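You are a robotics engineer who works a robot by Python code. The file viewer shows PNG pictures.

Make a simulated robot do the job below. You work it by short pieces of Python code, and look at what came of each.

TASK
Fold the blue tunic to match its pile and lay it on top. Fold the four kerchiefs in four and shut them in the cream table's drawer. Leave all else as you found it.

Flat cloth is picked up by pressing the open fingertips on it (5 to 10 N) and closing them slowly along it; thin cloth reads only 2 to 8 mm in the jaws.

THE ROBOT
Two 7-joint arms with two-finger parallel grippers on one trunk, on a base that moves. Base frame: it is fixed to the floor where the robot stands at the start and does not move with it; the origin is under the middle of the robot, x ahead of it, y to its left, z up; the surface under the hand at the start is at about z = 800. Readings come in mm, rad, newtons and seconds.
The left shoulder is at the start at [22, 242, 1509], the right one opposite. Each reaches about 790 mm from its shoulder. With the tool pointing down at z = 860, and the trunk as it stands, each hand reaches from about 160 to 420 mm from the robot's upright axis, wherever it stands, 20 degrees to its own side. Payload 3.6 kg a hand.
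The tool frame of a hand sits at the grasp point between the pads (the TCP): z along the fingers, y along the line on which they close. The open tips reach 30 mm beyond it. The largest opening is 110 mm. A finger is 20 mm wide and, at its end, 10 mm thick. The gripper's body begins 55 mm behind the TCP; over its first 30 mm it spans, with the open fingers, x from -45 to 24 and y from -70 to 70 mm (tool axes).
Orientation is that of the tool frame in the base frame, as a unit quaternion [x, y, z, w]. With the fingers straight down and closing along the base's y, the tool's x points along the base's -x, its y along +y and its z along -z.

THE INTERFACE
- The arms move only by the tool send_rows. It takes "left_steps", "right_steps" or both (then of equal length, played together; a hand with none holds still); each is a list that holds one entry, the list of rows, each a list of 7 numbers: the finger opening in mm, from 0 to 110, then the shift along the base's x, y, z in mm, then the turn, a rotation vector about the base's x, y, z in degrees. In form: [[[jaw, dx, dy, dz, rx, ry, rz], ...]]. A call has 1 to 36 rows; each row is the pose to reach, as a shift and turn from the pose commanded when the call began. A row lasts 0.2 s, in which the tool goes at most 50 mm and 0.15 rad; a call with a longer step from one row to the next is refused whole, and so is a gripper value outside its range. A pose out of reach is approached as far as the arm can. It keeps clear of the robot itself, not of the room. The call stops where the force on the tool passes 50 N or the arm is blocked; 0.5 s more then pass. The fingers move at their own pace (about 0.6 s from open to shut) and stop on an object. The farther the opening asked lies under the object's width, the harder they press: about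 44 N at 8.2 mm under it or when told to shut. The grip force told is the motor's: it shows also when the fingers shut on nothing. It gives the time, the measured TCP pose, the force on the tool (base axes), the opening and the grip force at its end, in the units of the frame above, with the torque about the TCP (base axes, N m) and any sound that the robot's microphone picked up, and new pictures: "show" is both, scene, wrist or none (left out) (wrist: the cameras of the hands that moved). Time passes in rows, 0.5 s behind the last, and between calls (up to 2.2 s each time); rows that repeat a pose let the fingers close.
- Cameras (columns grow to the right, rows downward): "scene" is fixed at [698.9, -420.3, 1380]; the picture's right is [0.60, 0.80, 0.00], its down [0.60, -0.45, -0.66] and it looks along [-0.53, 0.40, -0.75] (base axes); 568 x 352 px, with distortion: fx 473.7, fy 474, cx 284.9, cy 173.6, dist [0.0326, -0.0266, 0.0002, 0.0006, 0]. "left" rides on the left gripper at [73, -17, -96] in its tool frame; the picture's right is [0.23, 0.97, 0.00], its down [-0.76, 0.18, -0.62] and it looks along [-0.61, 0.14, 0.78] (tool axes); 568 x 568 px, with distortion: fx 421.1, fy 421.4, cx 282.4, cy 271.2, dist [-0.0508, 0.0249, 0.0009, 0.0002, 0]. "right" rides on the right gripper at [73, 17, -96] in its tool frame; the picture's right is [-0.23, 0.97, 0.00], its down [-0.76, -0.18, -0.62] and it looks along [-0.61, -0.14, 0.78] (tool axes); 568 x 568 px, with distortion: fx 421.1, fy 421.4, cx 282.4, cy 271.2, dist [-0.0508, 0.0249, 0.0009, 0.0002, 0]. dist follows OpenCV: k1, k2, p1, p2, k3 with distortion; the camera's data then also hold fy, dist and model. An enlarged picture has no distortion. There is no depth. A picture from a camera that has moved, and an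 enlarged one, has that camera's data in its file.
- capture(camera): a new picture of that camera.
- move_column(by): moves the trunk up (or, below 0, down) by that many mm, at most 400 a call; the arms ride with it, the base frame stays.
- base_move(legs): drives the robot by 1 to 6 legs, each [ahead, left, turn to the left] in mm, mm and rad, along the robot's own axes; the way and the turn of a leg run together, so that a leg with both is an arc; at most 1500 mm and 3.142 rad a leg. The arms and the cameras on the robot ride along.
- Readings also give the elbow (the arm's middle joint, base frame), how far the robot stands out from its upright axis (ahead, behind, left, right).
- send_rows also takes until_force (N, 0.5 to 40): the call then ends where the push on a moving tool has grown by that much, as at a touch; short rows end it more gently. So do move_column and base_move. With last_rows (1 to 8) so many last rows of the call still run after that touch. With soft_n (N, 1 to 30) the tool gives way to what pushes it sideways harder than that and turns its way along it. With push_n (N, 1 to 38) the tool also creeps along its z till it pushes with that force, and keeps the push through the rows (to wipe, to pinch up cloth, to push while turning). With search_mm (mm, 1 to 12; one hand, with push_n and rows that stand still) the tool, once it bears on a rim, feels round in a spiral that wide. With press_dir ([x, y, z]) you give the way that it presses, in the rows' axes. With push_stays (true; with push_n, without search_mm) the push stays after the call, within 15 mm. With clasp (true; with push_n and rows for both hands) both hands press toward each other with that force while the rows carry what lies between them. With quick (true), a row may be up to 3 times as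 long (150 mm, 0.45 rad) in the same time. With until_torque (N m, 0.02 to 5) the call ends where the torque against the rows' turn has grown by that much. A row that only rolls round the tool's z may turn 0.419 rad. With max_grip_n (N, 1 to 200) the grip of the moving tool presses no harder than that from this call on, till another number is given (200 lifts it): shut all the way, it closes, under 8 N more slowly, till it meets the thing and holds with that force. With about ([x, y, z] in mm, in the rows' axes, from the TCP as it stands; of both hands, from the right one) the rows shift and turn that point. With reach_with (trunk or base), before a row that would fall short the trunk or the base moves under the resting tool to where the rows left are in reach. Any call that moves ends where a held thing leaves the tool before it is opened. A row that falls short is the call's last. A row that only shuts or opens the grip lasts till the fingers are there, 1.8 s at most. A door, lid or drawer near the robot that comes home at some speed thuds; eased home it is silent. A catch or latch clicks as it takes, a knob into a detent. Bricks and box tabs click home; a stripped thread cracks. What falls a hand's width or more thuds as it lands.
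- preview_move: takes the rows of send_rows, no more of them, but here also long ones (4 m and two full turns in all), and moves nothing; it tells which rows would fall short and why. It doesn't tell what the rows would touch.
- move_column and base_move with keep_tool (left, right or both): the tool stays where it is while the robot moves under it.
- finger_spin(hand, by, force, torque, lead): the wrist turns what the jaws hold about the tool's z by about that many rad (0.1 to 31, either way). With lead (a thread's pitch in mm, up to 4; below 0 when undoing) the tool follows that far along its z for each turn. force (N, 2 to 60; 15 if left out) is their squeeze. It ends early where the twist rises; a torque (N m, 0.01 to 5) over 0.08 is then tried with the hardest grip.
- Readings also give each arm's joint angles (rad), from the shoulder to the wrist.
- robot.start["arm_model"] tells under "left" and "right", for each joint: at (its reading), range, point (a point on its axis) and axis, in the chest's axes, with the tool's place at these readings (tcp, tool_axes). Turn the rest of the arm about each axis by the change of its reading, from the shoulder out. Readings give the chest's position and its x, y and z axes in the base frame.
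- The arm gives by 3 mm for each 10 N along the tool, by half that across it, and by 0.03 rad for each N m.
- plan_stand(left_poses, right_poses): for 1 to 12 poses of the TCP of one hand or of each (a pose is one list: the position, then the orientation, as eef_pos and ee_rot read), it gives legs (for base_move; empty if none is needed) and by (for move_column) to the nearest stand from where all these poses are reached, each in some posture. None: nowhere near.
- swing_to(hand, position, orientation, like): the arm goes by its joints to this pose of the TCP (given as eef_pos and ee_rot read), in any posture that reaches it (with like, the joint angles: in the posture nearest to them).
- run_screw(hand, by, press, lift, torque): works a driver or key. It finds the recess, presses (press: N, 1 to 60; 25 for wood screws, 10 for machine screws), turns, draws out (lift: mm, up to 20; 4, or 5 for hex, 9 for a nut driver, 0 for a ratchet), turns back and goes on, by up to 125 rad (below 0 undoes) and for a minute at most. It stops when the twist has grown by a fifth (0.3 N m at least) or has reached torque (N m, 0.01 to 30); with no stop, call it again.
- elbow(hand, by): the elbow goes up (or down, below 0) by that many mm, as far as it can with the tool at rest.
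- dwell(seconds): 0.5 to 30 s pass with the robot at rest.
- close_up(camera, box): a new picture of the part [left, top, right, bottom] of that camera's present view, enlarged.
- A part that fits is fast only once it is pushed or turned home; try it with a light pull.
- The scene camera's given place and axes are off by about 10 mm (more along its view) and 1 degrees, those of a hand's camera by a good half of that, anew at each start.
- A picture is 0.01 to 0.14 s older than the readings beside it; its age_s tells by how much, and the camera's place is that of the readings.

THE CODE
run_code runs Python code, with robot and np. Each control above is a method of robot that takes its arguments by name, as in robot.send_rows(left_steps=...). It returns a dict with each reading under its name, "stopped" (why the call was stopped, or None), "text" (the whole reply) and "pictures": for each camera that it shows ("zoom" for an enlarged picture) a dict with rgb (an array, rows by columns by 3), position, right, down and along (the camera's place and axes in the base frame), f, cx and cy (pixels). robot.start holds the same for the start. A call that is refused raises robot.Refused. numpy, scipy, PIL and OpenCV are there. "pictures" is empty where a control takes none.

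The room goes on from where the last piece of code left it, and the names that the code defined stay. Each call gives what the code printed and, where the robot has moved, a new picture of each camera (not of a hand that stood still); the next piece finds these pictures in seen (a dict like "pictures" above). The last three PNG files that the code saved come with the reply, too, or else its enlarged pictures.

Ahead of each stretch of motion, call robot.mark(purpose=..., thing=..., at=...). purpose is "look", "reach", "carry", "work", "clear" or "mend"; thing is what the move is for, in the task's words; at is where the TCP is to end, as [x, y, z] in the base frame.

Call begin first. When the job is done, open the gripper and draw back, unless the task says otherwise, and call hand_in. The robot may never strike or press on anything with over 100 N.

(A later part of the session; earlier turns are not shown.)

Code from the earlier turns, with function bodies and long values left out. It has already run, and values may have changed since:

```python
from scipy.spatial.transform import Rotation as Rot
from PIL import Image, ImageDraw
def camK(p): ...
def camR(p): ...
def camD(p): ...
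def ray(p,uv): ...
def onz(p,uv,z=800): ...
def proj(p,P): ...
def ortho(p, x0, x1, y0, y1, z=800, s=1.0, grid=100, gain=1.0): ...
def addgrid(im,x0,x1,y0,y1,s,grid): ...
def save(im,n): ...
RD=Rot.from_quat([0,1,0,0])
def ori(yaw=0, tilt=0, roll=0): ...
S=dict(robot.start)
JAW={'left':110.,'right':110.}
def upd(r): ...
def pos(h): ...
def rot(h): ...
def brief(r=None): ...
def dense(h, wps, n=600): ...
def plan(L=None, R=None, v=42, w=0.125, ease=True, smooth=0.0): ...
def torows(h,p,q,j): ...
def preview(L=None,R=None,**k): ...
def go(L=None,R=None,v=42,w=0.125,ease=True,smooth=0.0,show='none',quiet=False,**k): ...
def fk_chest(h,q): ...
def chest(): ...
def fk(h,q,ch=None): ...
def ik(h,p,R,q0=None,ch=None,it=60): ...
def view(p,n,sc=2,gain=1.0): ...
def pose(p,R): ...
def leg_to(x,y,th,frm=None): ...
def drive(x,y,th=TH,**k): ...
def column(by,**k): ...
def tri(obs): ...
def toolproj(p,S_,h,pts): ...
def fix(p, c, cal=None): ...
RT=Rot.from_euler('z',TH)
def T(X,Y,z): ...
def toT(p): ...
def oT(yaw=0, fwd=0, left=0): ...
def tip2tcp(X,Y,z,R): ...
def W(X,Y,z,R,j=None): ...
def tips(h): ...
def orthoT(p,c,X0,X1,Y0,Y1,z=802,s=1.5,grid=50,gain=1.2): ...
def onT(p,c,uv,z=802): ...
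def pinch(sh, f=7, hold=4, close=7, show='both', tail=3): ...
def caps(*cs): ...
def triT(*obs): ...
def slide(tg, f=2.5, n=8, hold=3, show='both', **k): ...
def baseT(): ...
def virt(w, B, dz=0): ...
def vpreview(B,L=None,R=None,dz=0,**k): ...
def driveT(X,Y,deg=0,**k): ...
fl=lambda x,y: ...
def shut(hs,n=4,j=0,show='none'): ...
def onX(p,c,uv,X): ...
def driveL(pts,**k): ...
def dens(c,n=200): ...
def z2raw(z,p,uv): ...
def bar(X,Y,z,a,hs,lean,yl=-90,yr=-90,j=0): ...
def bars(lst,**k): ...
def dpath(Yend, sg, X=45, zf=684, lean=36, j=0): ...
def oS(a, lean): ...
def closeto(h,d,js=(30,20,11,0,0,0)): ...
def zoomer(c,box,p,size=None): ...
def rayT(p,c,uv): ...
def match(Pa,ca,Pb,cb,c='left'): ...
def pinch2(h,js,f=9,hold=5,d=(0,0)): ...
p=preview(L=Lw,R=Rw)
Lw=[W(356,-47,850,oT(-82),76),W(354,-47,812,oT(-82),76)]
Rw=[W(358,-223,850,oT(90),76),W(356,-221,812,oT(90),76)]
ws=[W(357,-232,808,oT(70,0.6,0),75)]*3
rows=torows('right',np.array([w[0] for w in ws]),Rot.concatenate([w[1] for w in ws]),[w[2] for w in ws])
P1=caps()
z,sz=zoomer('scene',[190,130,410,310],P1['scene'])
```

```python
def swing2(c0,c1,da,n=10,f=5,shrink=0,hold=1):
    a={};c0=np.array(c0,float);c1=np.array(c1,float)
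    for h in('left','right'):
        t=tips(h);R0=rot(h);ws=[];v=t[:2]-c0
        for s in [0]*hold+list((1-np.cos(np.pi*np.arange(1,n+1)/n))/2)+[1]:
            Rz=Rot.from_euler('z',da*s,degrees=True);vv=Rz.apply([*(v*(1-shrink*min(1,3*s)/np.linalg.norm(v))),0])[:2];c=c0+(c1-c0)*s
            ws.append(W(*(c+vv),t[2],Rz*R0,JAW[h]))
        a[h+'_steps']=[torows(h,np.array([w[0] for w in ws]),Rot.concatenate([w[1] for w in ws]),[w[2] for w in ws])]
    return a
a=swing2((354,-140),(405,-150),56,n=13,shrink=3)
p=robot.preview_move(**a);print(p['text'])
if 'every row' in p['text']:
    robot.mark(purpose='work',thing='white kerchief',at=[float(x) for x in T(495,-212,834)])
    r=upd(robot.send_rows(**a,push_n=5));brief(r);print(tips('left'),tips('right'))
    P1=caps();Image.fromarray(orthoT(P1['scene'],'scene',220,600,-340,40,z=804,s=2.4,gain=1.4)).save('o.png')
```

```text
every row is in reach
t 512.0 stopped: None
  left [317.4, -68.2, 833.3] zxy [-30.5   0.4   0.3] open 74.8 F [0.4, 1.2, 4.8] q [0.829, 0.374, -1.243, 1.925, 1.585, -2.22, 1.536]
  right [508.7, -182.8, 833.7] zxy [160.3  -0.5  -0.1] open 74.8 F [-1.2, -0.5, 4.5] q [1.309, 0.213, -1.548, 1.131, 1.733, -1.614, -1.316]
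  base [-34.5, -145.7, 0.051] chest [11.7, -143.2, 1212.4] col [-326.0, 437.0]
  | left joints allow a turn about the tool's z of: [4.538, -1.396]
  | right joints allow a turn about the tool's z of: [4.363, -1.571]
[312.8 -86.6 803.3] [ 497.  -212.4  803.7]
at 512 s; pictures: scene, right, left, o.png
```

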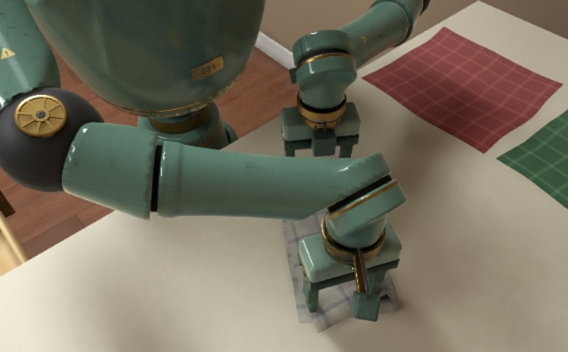

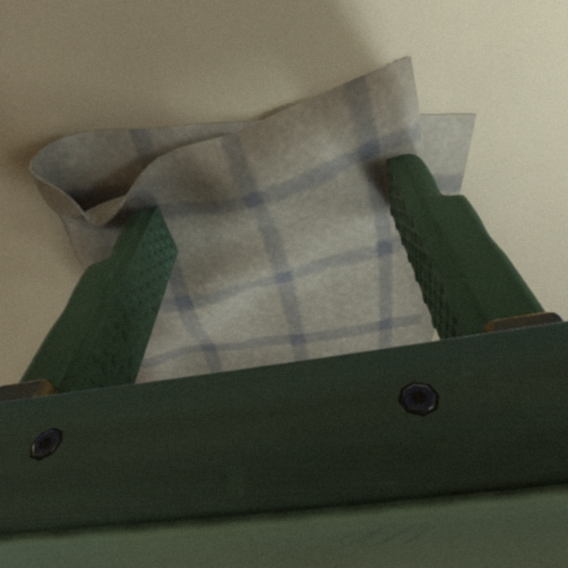

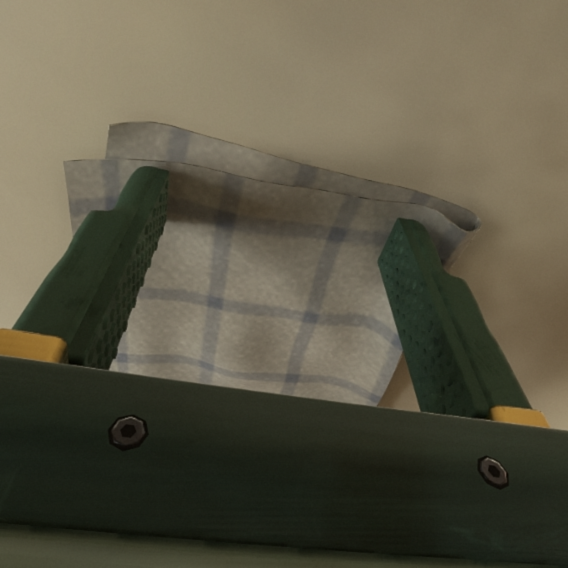

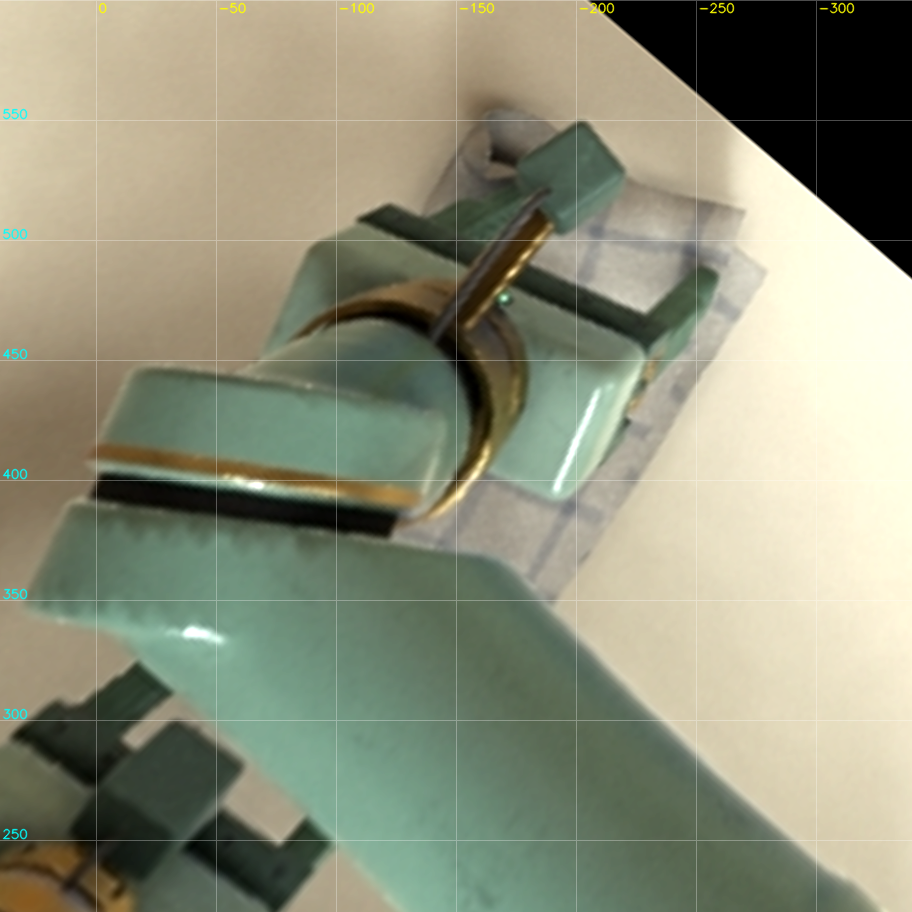

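```python
def oF(ang,side,lean,trail=0):
    # fold line along direction ang; side=+1: the hand at the +end (camera that way), leaning outward by lean
    return RT*Rot.from_euler('z',ang-90,degrees=True)*Rot.from_euler('y',-trail,degrees=True)*Rot.from_euler('x',-side*lean,degrees=True)*Rot.from_euler('z',-90*side,degrees=True)*RD
def onl(c,ang,s): return (c[0]+s*np.cos(np.radians(ang)),c[1]+s*np.sin(np.radians(ang)))
c=(409,-153);ang=56
Lw=[W(315,-85,845,rot('left'),70),W(*onl(c,ang,75),895,oF(ang,1,20),52)]
Rw=[W(495,-213,845,rot('right'),70),W(*onl(c,ang,-70),895,oF(ang,-1,12),52)]
L2=[W(*onl(c,ang,46),812,oF(ang,1,22),52)];R2=[W(*onl(c,ang,-46),812,oF(ang,-1,15),52)]
p=preview(L=Lw+L2,R=Rw+R2,w=.14)
if 'every row' in p['text']:
    robot.mark(purpose='reach',thing='white kerchief',at=[float(x) for x in L2[-1][0]])
    go(L=Lw,R=Rw,v=36,w=.14,smooth=.5,quiet=True)
    P1=caps()
    for cc,n in(('scene','a'),('left','b'),('right','c')): Image.fromarray(orthoT(P1[cc],cc,230,590,-320,20,z=804,s=2.4,gain=1.4)).save(n+'.png')
```

```text
17 rows: every row is in reach
at 516 s; pictures: scene, right, left, a.png, b.png, c.png
```

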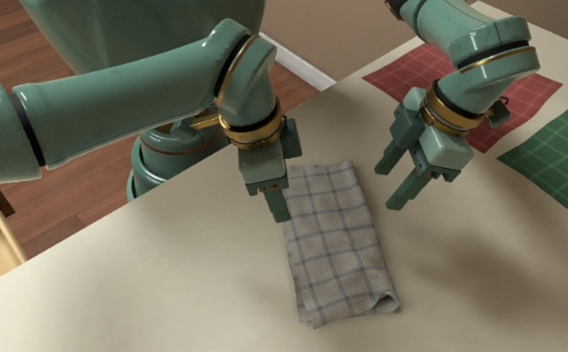

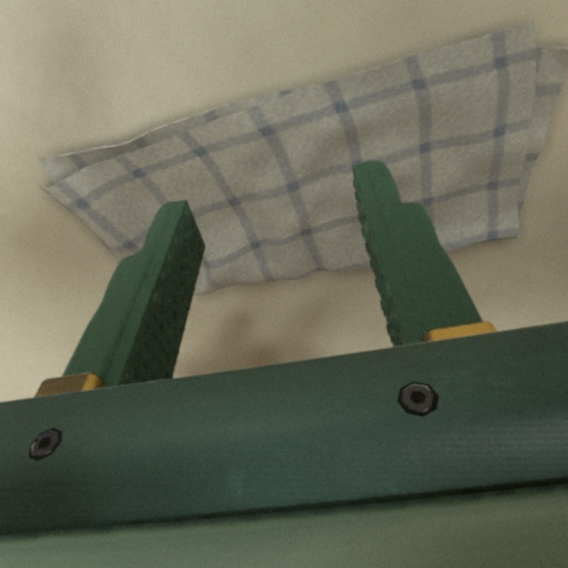

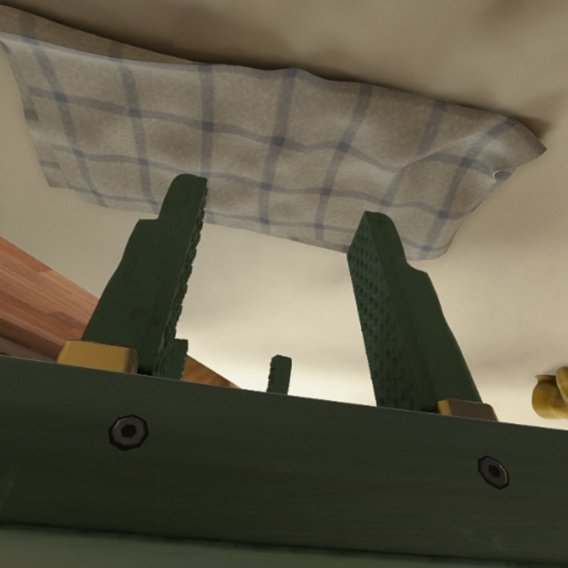

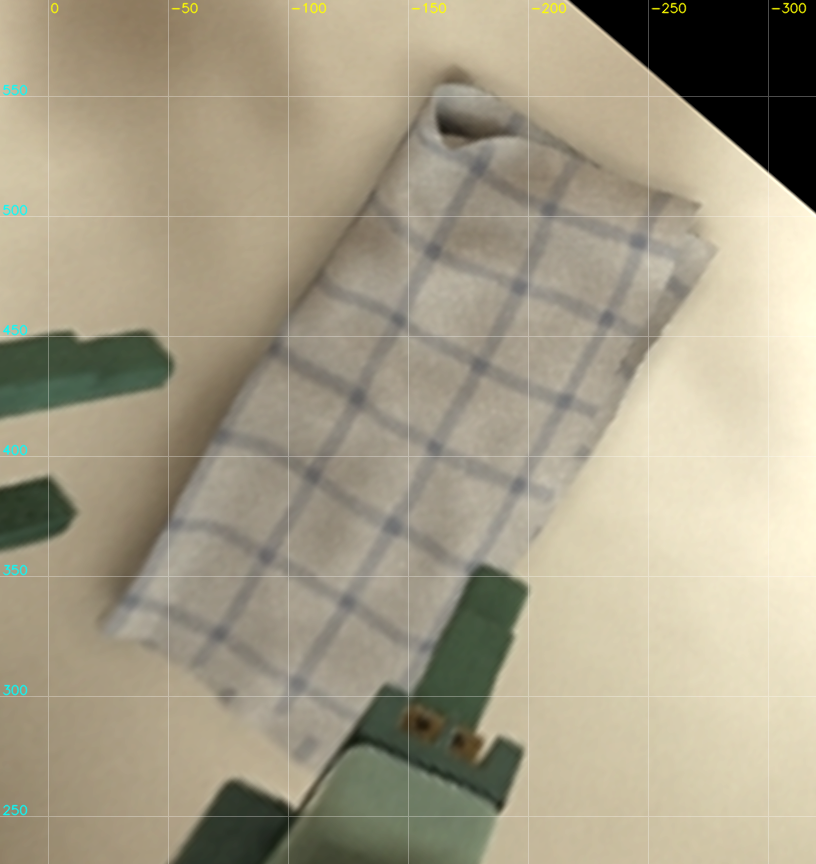

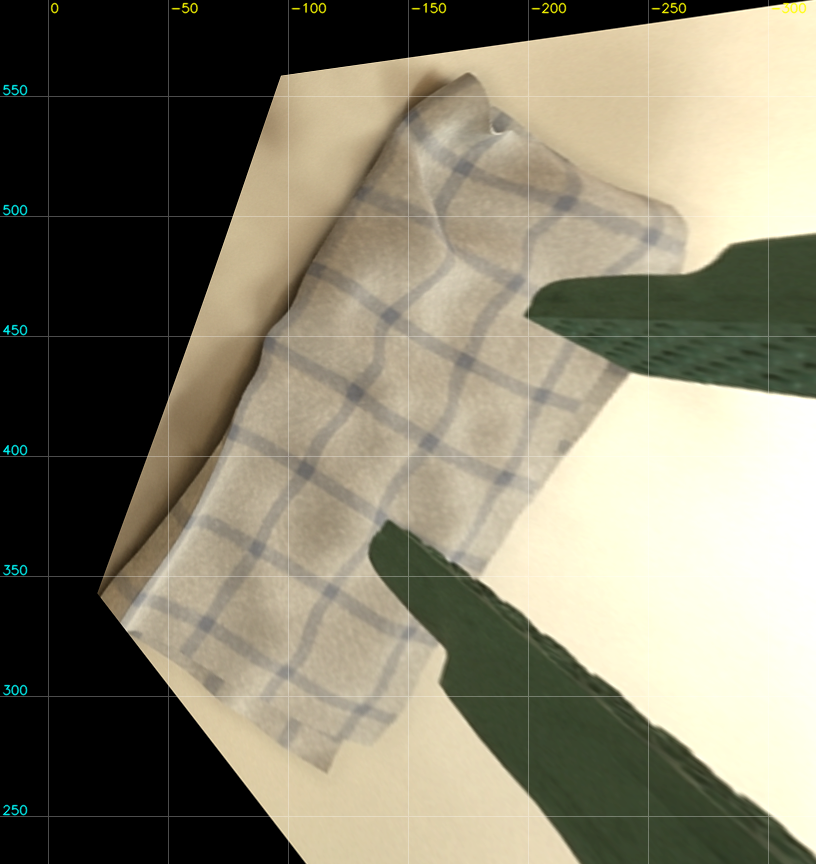

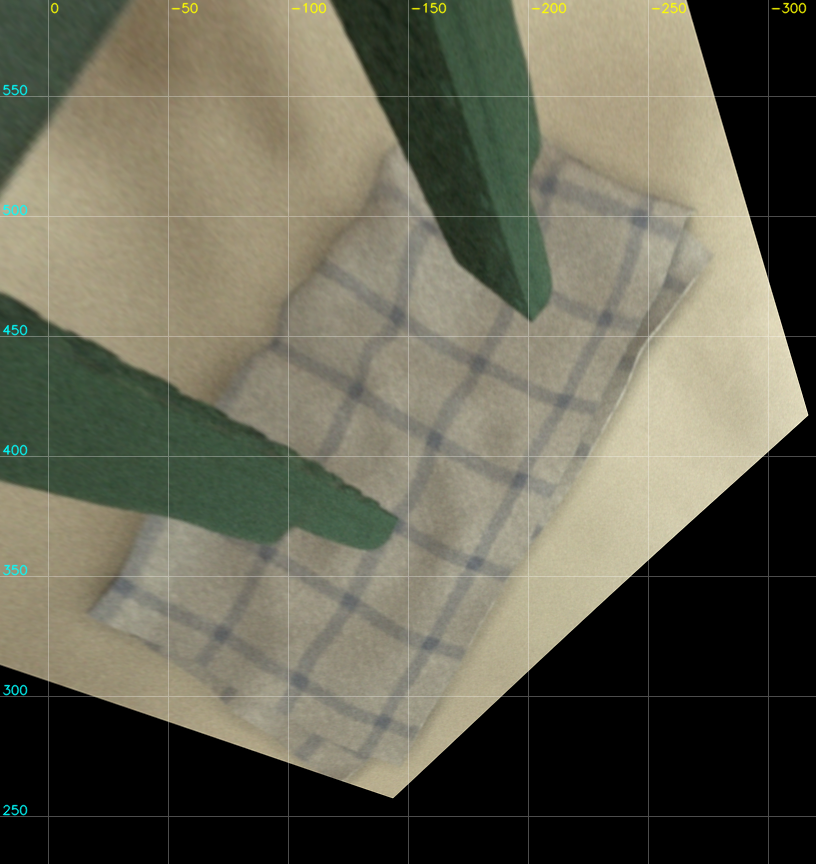

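```python
c=(412,-150);ang=58
Lw=[W(*onl(c,ang,52),840,oF(ang,1,22),52),W(*onl(c,ang,44),815,oF(ang,1,22),52)]
Rw=[W(*onl(c,ang,-50),840,oF(ang,-1,15),52),W(*onl(c,ang,-44),814,oF(ang,-1,15),52)]
p=preview(L=Lw,R=Rw)
def pinchB(js,f=8,hold=5):
    a={h+'_steps':[[[float(JAW[h]),0.,0.,0.,0.,0.,0.]]*hold+[[float(j),0.,0.,0.,0.,0.,0.] for j in js]] for h in('left','right')}
    r=upd(robot.send_rows(**a,push_n=f,press_dir=[0,0,-1]))
    for h in('left','right'): JAW[h]=float(js[-1]);print(h,S[h+'_opening'],S[h+'_grasp_force'],S[h+'_wrist_force'],tips(h),r['stopped'])
    return r
if 'every row' in p['text']:
    go(L=Lw,R=Rw,v=30,smooth=.4,quiet=True)
    pinchB([45,38,31,24,17,10,0,0,0])
    P1=caps();view(P1['right'],'r.png',2,1.4)
```

```text
4 rows: every row is in reach
left 2.6 7.0 [0.7, -0.3, 7.9] [ 435.7 -112.7  806.1] None
right 6.4 24.6 [1.4, -0.9, 7.5] [ 389.  -187.5  805.9] None
at 525 s; pictures: scene, right, left, r.png
```

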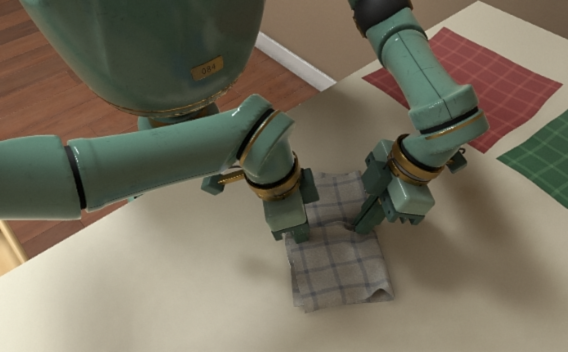

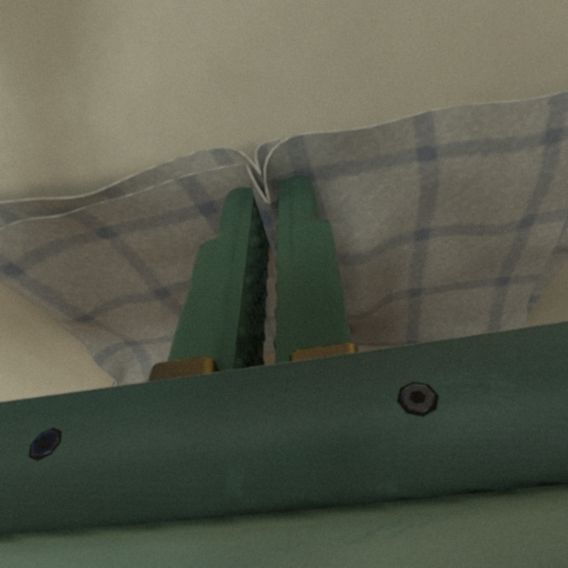

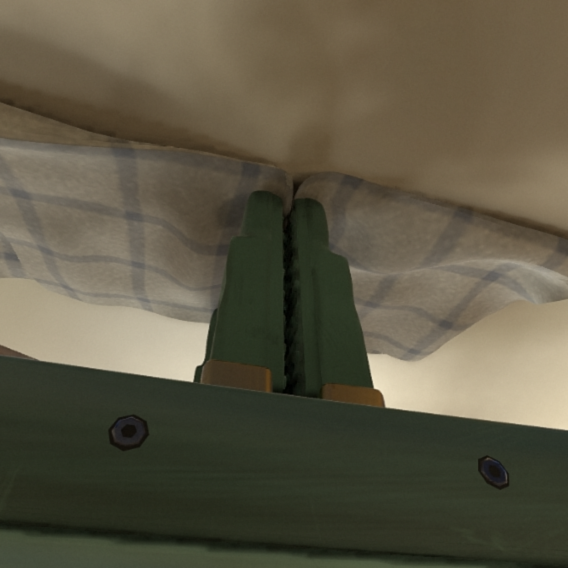

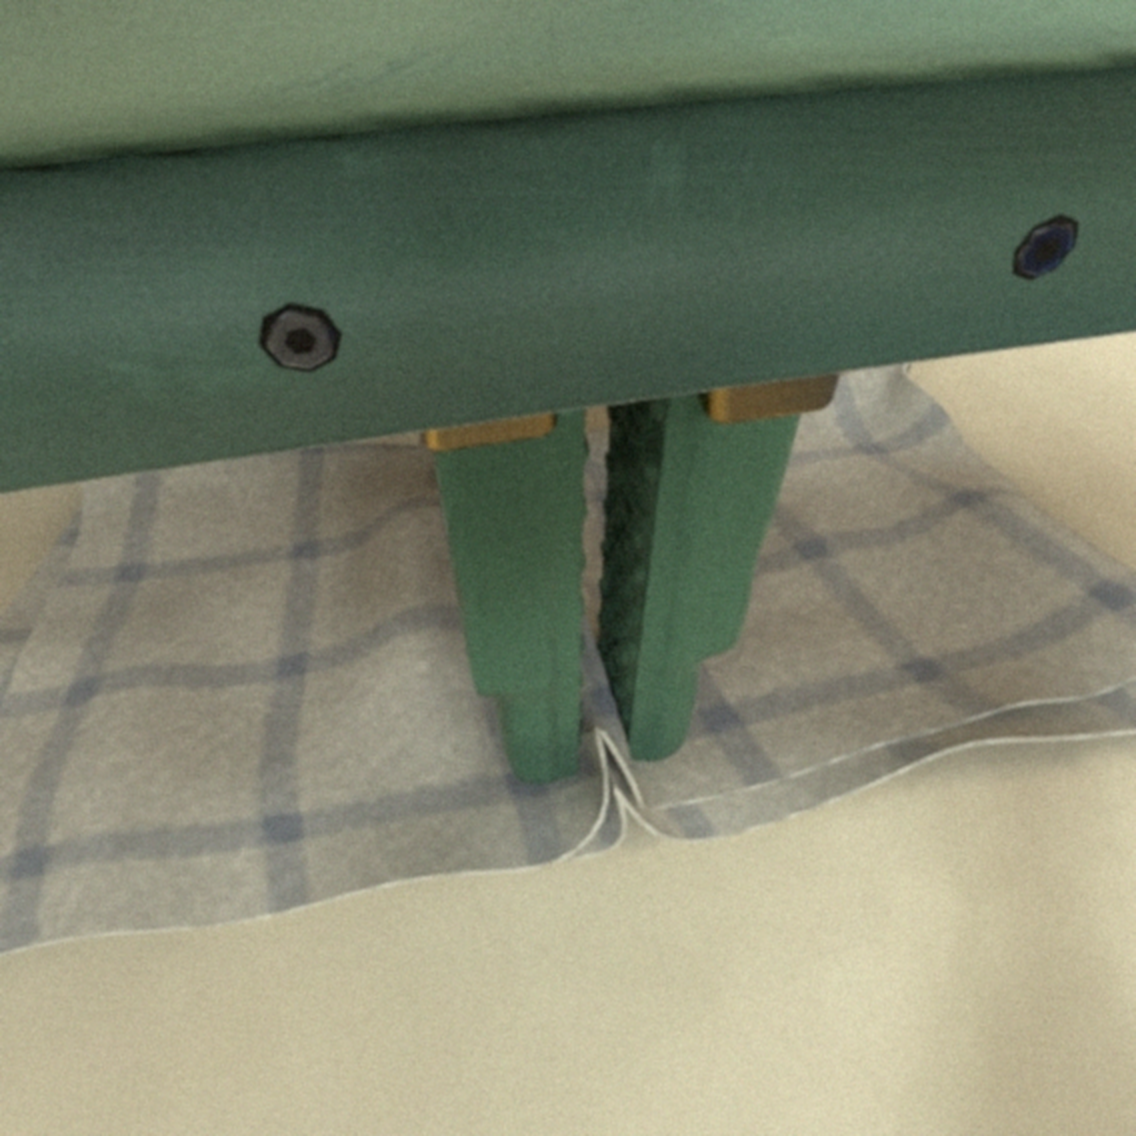

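```python
robot.mark(purpose='work',thing='white kerchief',at=[float(x) for x in T(389,-187,930)])
Lw=[W(*onl(c,ang,45),900,oF(ang,1,25),0)];Rw=[W(*onl(c,ang,-44),900,oF(ang,-1,15),0)]
go(L=Lw,R=Rw,v=24,quiet=True)
P1=caps();view(P1['right'],'r.png',1,1.4)
z,sz=zoomer('scene',[220,130,460,330],P1['scene']);Image.fromarray(np.clip(z['rgb']*1.4,0,255).astype(np.uint8)).resize((1136,704),Image.LANCZOS).save('z.png')
```

```text
at 526 s; pictures: scene, right, left, r.png, z.png
```

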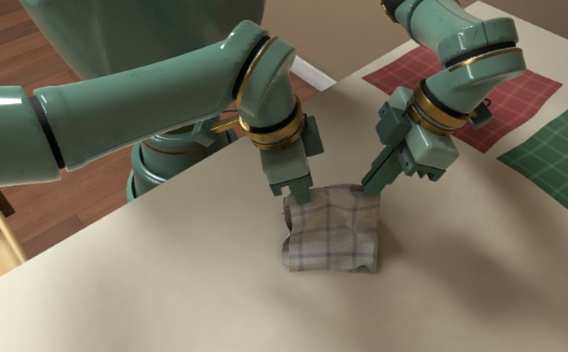

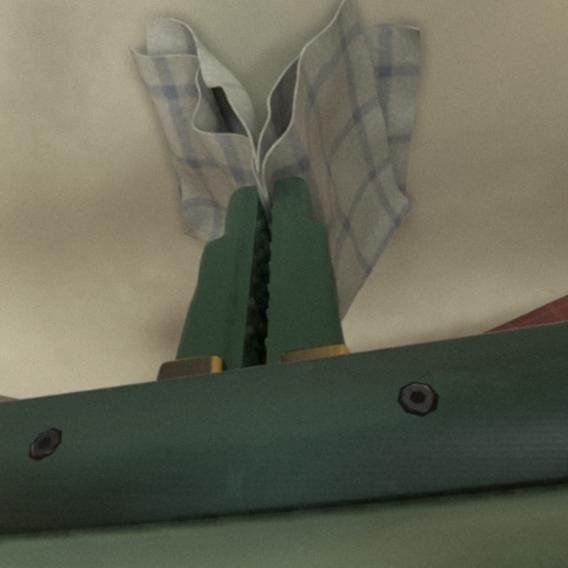

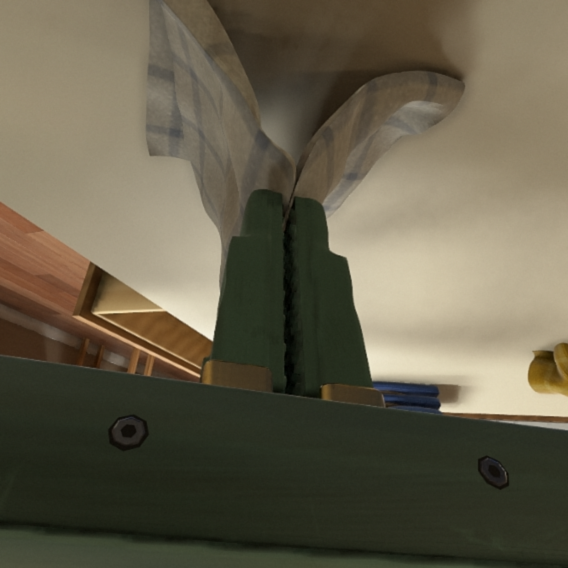

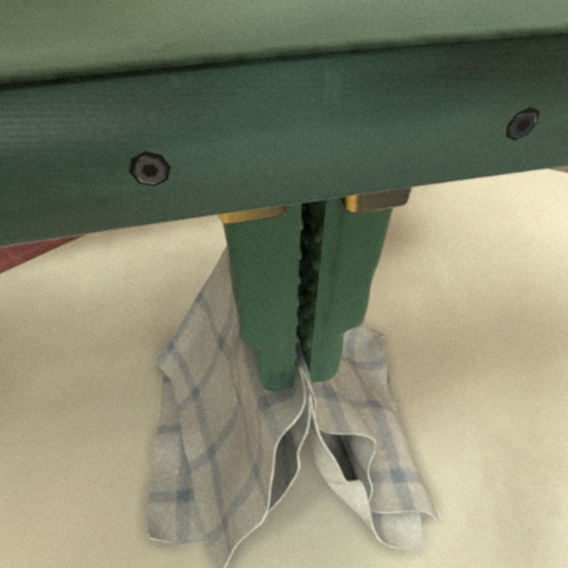

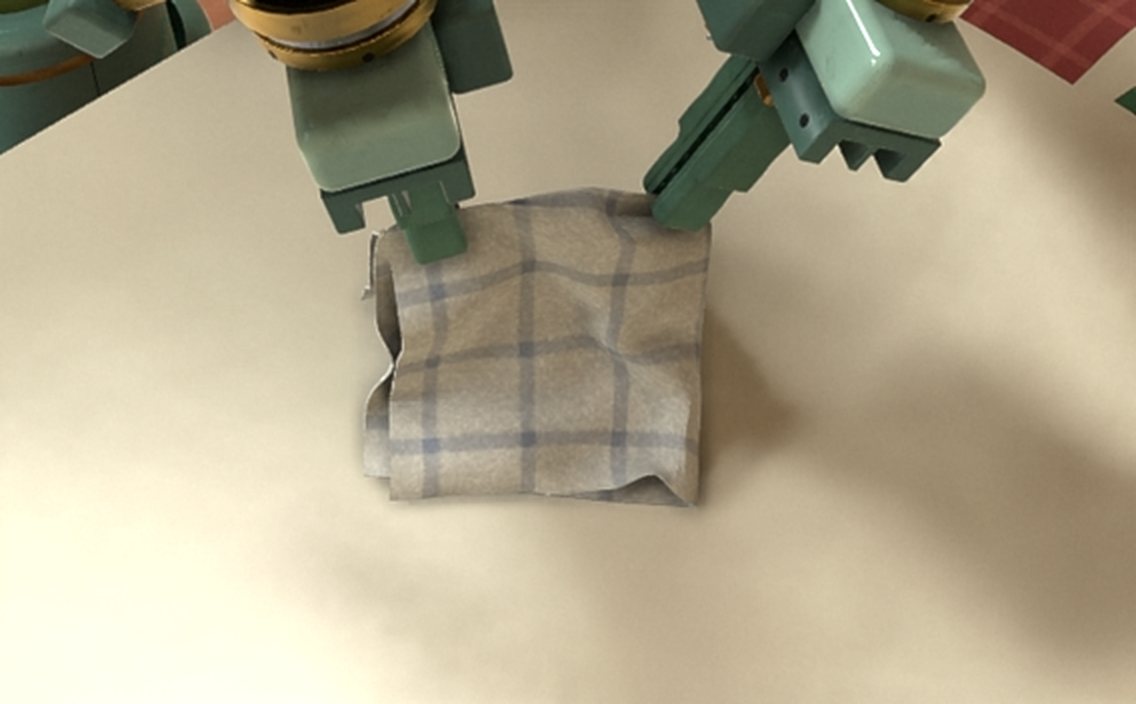

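```python
Lw=[W(*onl(c,ang,45),900,oF(ang,1,30),0),W(*onl(c,ang,45),900,oF(ang,1,32),0)]
Rw=[W(*onl(c,ang,-30),886,oF(ang,-1,14),46),W(*onl(c,ang,-2),858,oF(ang,-1,12),50)]
p=preview(L=Lw,R=Rw)
if 'every row' in p['text']:
    robot.mark(purpose='reach',thing='white kerchief',at=[float(x) for x in Rw[-1][0]])
    shut(['right'],n=1,j=34)
    go(L=Lw,R=Rw,v=26,quiet=True)
    P1=caps();view(P1['right'],'r.png',1,1.4)
    z,sz=zoomer('scene',[220,130,460,330],P1['scene']);Image.fromarray(np.clip(z['rgb']*1.4,0,255).astype(np.uint8)).resize((1136,704),Image.LANCZOS).save('z.png')
```

```text
2 rows: every row is in reach
open [34.2] grip [0.0] None
at 528 s; pictures: scene, right, left, r.png, z.png
```

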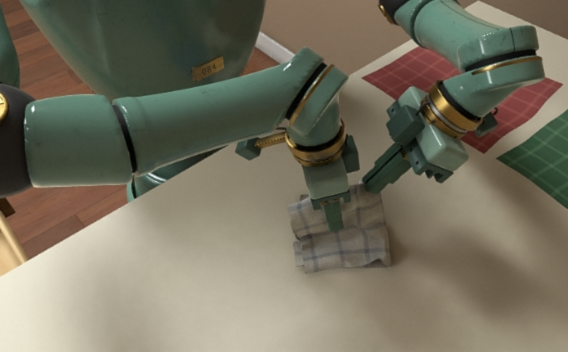

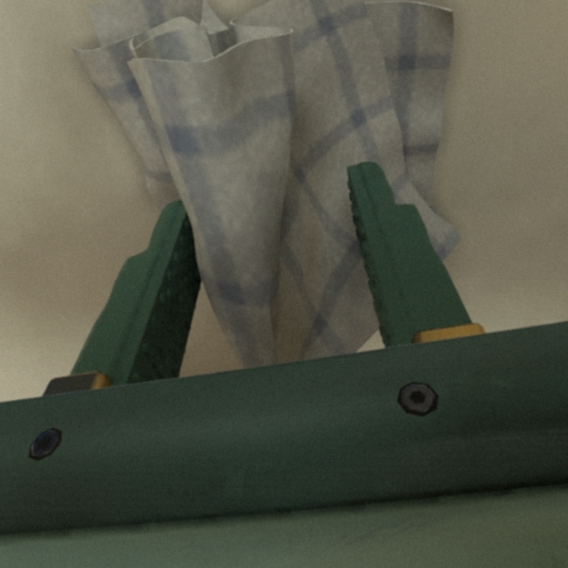

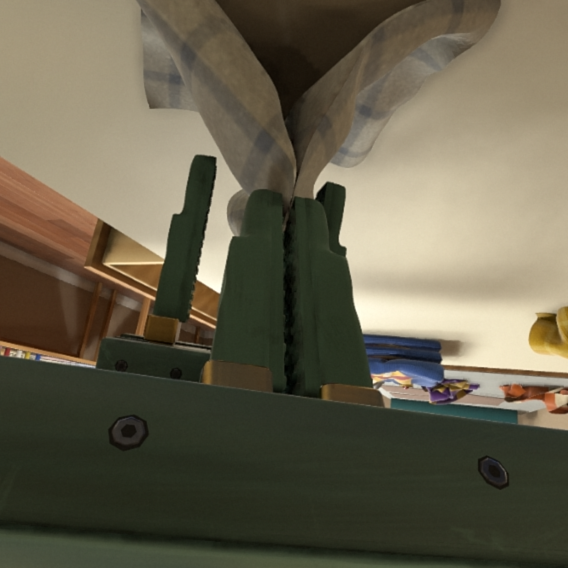

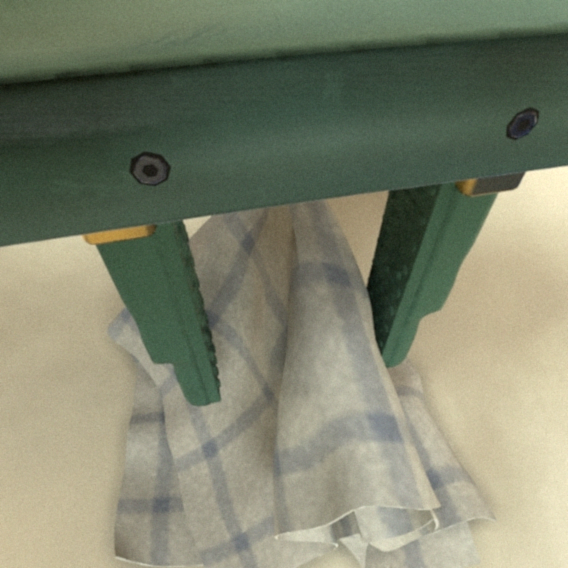

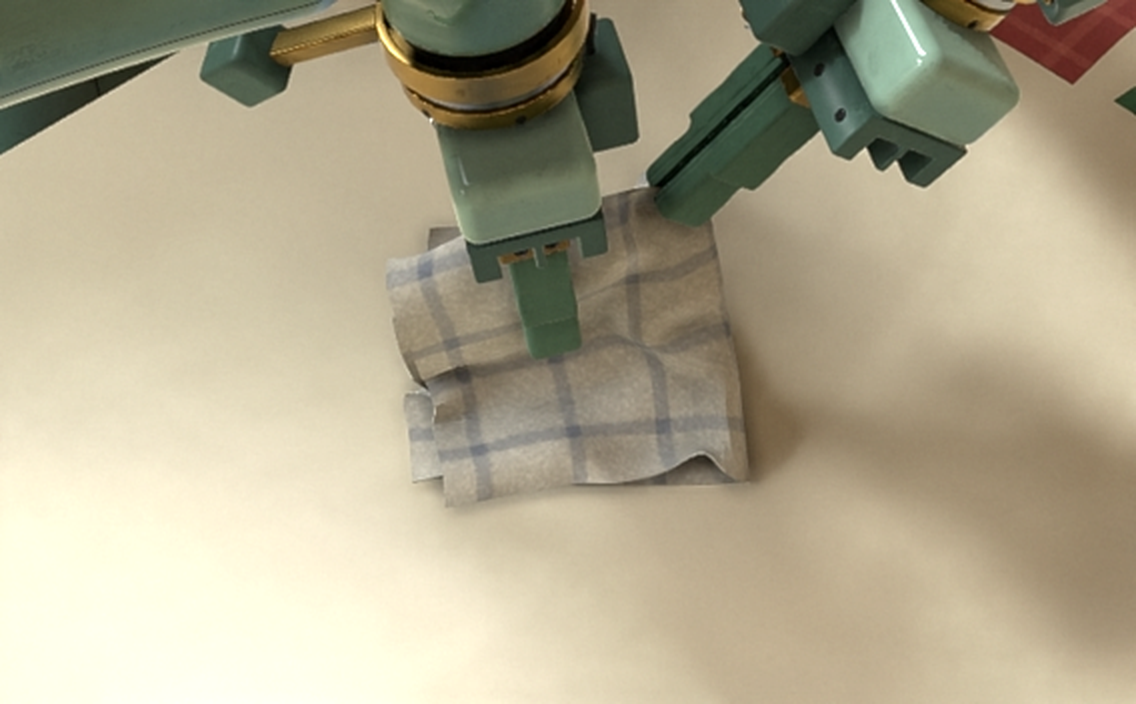

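```python
closeto('right',[0,0,0],js=(40,30,20,11,0,0,0))
shut(['left'],n=1,j=24)
Lw=[W(*onl(c,ang,85),950,oF(ang,1,34),30),W(*onl(c,ang,150),950,oF(ang,1,40),40)]
Rw=[W(*onl(c,ang,-10),875,oF(ang,-1,12),0),W(*onl(c,ang,-30),930,oF(ang,-1,8),0)]
robot.mark(purpose='carry',thing='white kerchief',at=[float(x) for x in T(45,-780,720)])
go(L=Lw,R=Rw,v=30,smooth=.4,quiet=True)
P1=caps();view(P1['left'],'l.png',1,1.4)
z,sz=zoomer('scene',[200,110,440,310],P1['scene']);Image.fromarray(np.clip(z['rgb']*1.4,0,255).astype(np.uint8)).resize((1136,704),Image.LANCZOS).save('z.png')
```

```text
3.2 5.8 [-0.2, -0.6, 0.3] [ 410.1 -151.9  858.2]
open [23.5] grip [0.2] None
at 538 s; pictures: scene, right, left, l.png, z.png
```

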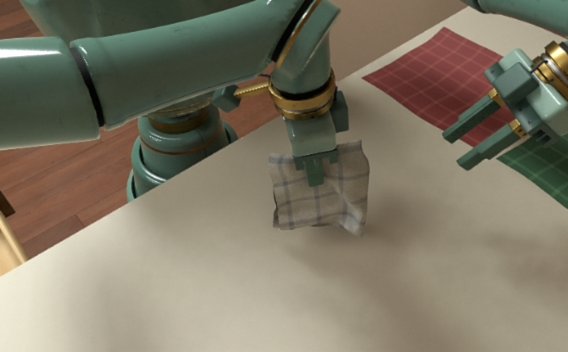

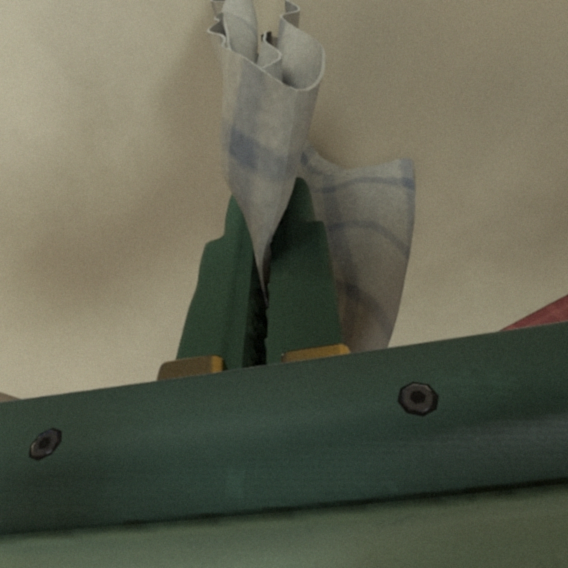

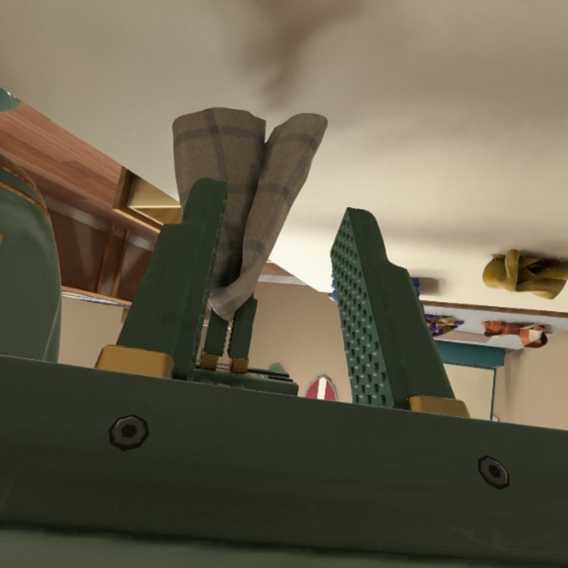

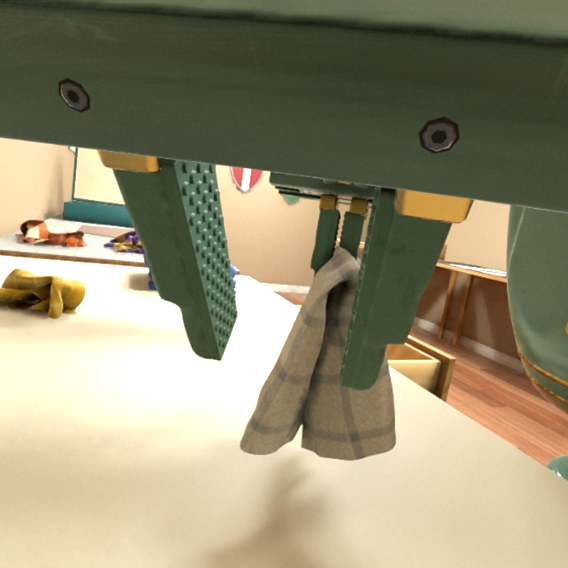

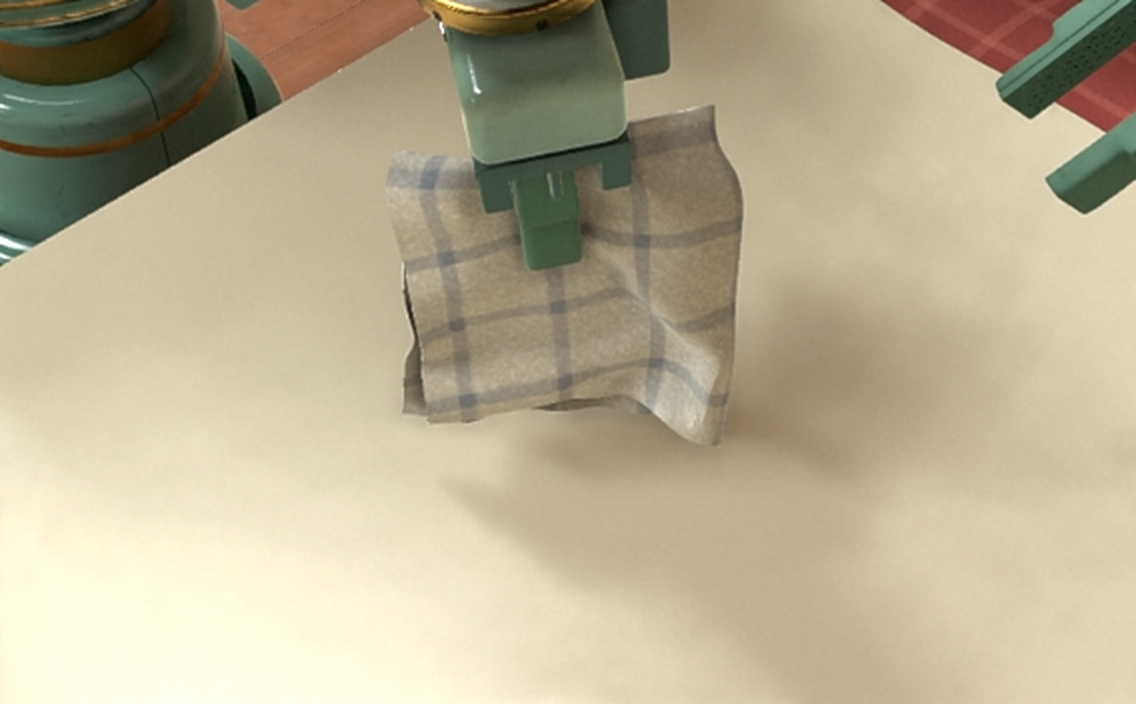

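```python
ws=[W(330,-320,935,oT(30,0,12),0),W(190,-430,925,oT(5,0,28),0),W(60,-470,850,oT(0,0,36),0),W(46,-490,808,oT(0,0,38),0)]
d1=[W(45,-550,795,oT(0,0,38),0),W(45,-590,765,oT(0,0,38),0),W(45,-625,722,oT(0,0,38),0),W(45,-660,697,oT(0,0,38),0)]
p=preview(R=ws+d1)
if 'every row' in p['text']:
    go(R=ws,v=40,smooth=1,quiet=True)
    r=go(R=d1,v=24,smooth=.7,quiet=True)
    P1=caps('right');view(P1['right'],'r.png',2,1.1);print(tips('right'),S['right_wrist_force'])
```

```text
20 rows: every row is in reach
[  45.2 -659.4  697.1] [-0.2, 0.3, 0.3]
at 545 s; pictures: scene, right, r.png
```

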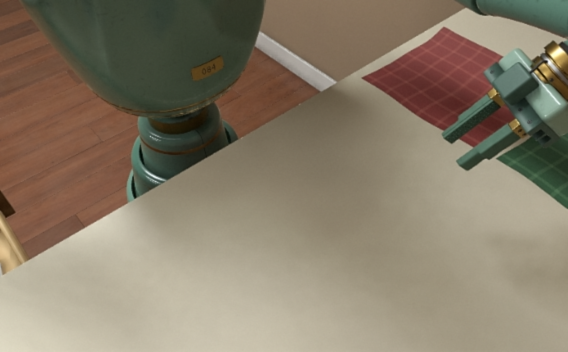

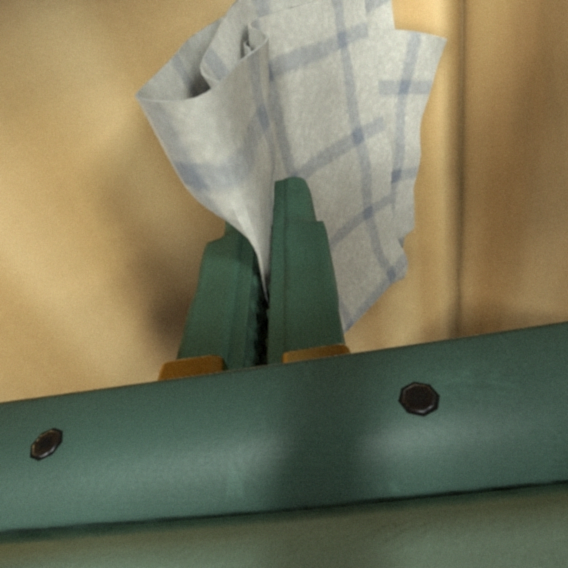

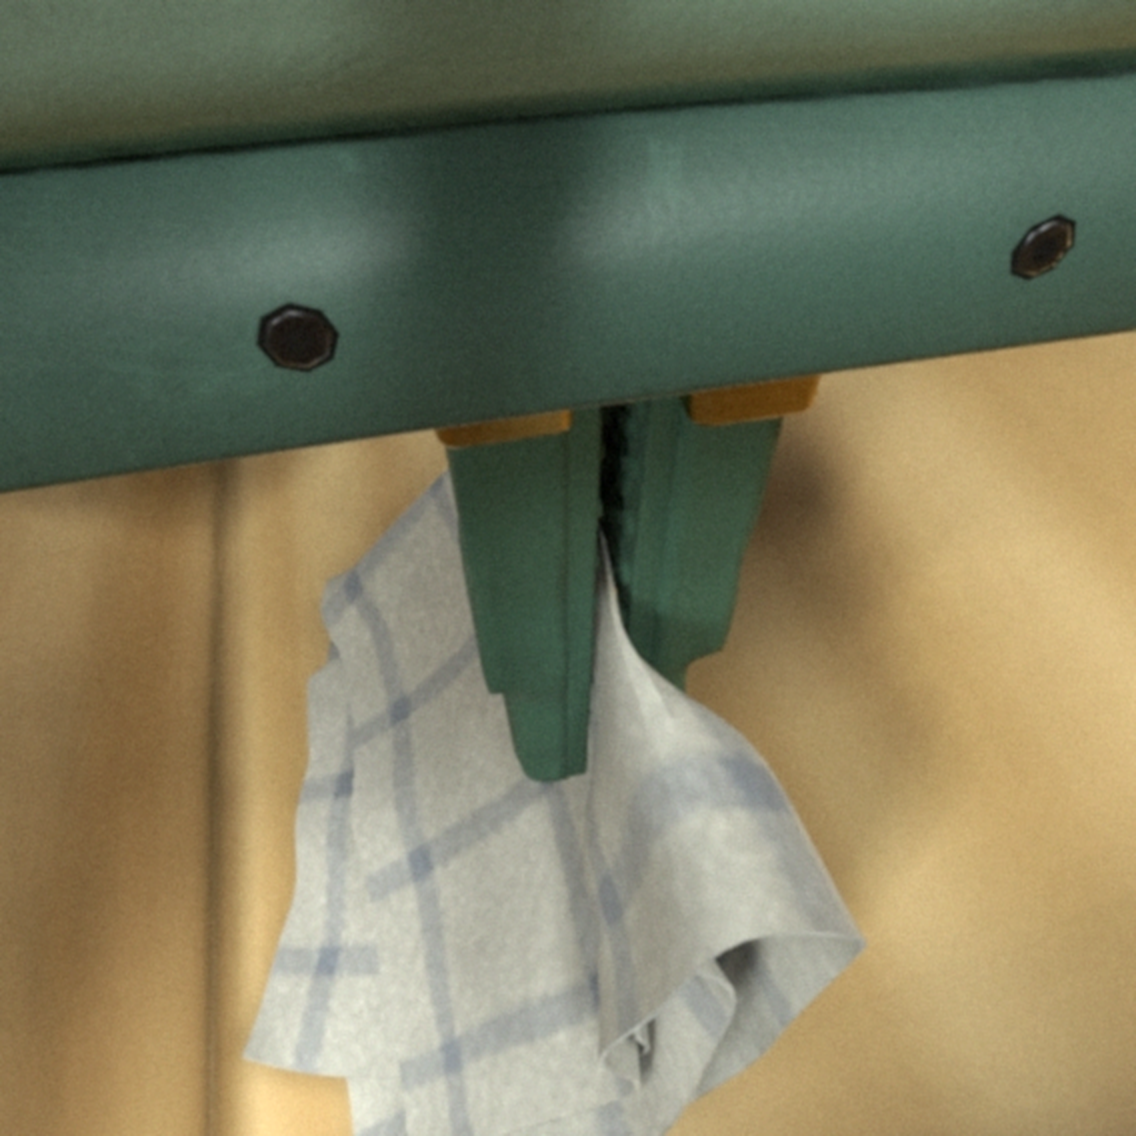

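```python
robot.mark(purpose='clear',thing='white kerchief',at=[float(x) for x in T(45,-640,850)])
shut(['right'],n=2,j=16)
ws=[W(45,-690,702,oT(0,0,38),18),W(45,-725,708,oT(0,0,38),18),W(45,-725,760,oT(0,0,30),24),W(40,-660,830,oT(0,0,14),60)]
p=preview(R=ws)
if 'every row' in p['text']:
    go(R=ws,v=30,smooth=.5,quiet=True)
    P1=caps('right');view(P1['right'],'r.png',2,1.1)
    Image.fromarray(orthoT(P1['right'],'right',-80,170,-770,-500,z=690,s=3.4,gain=1.1)).save('o.png')
```

```text
open [16.2] grip [0.0] None
7 rows: every row is in reach
at 553 s; pictures: scene, right, r.png, o.png
```

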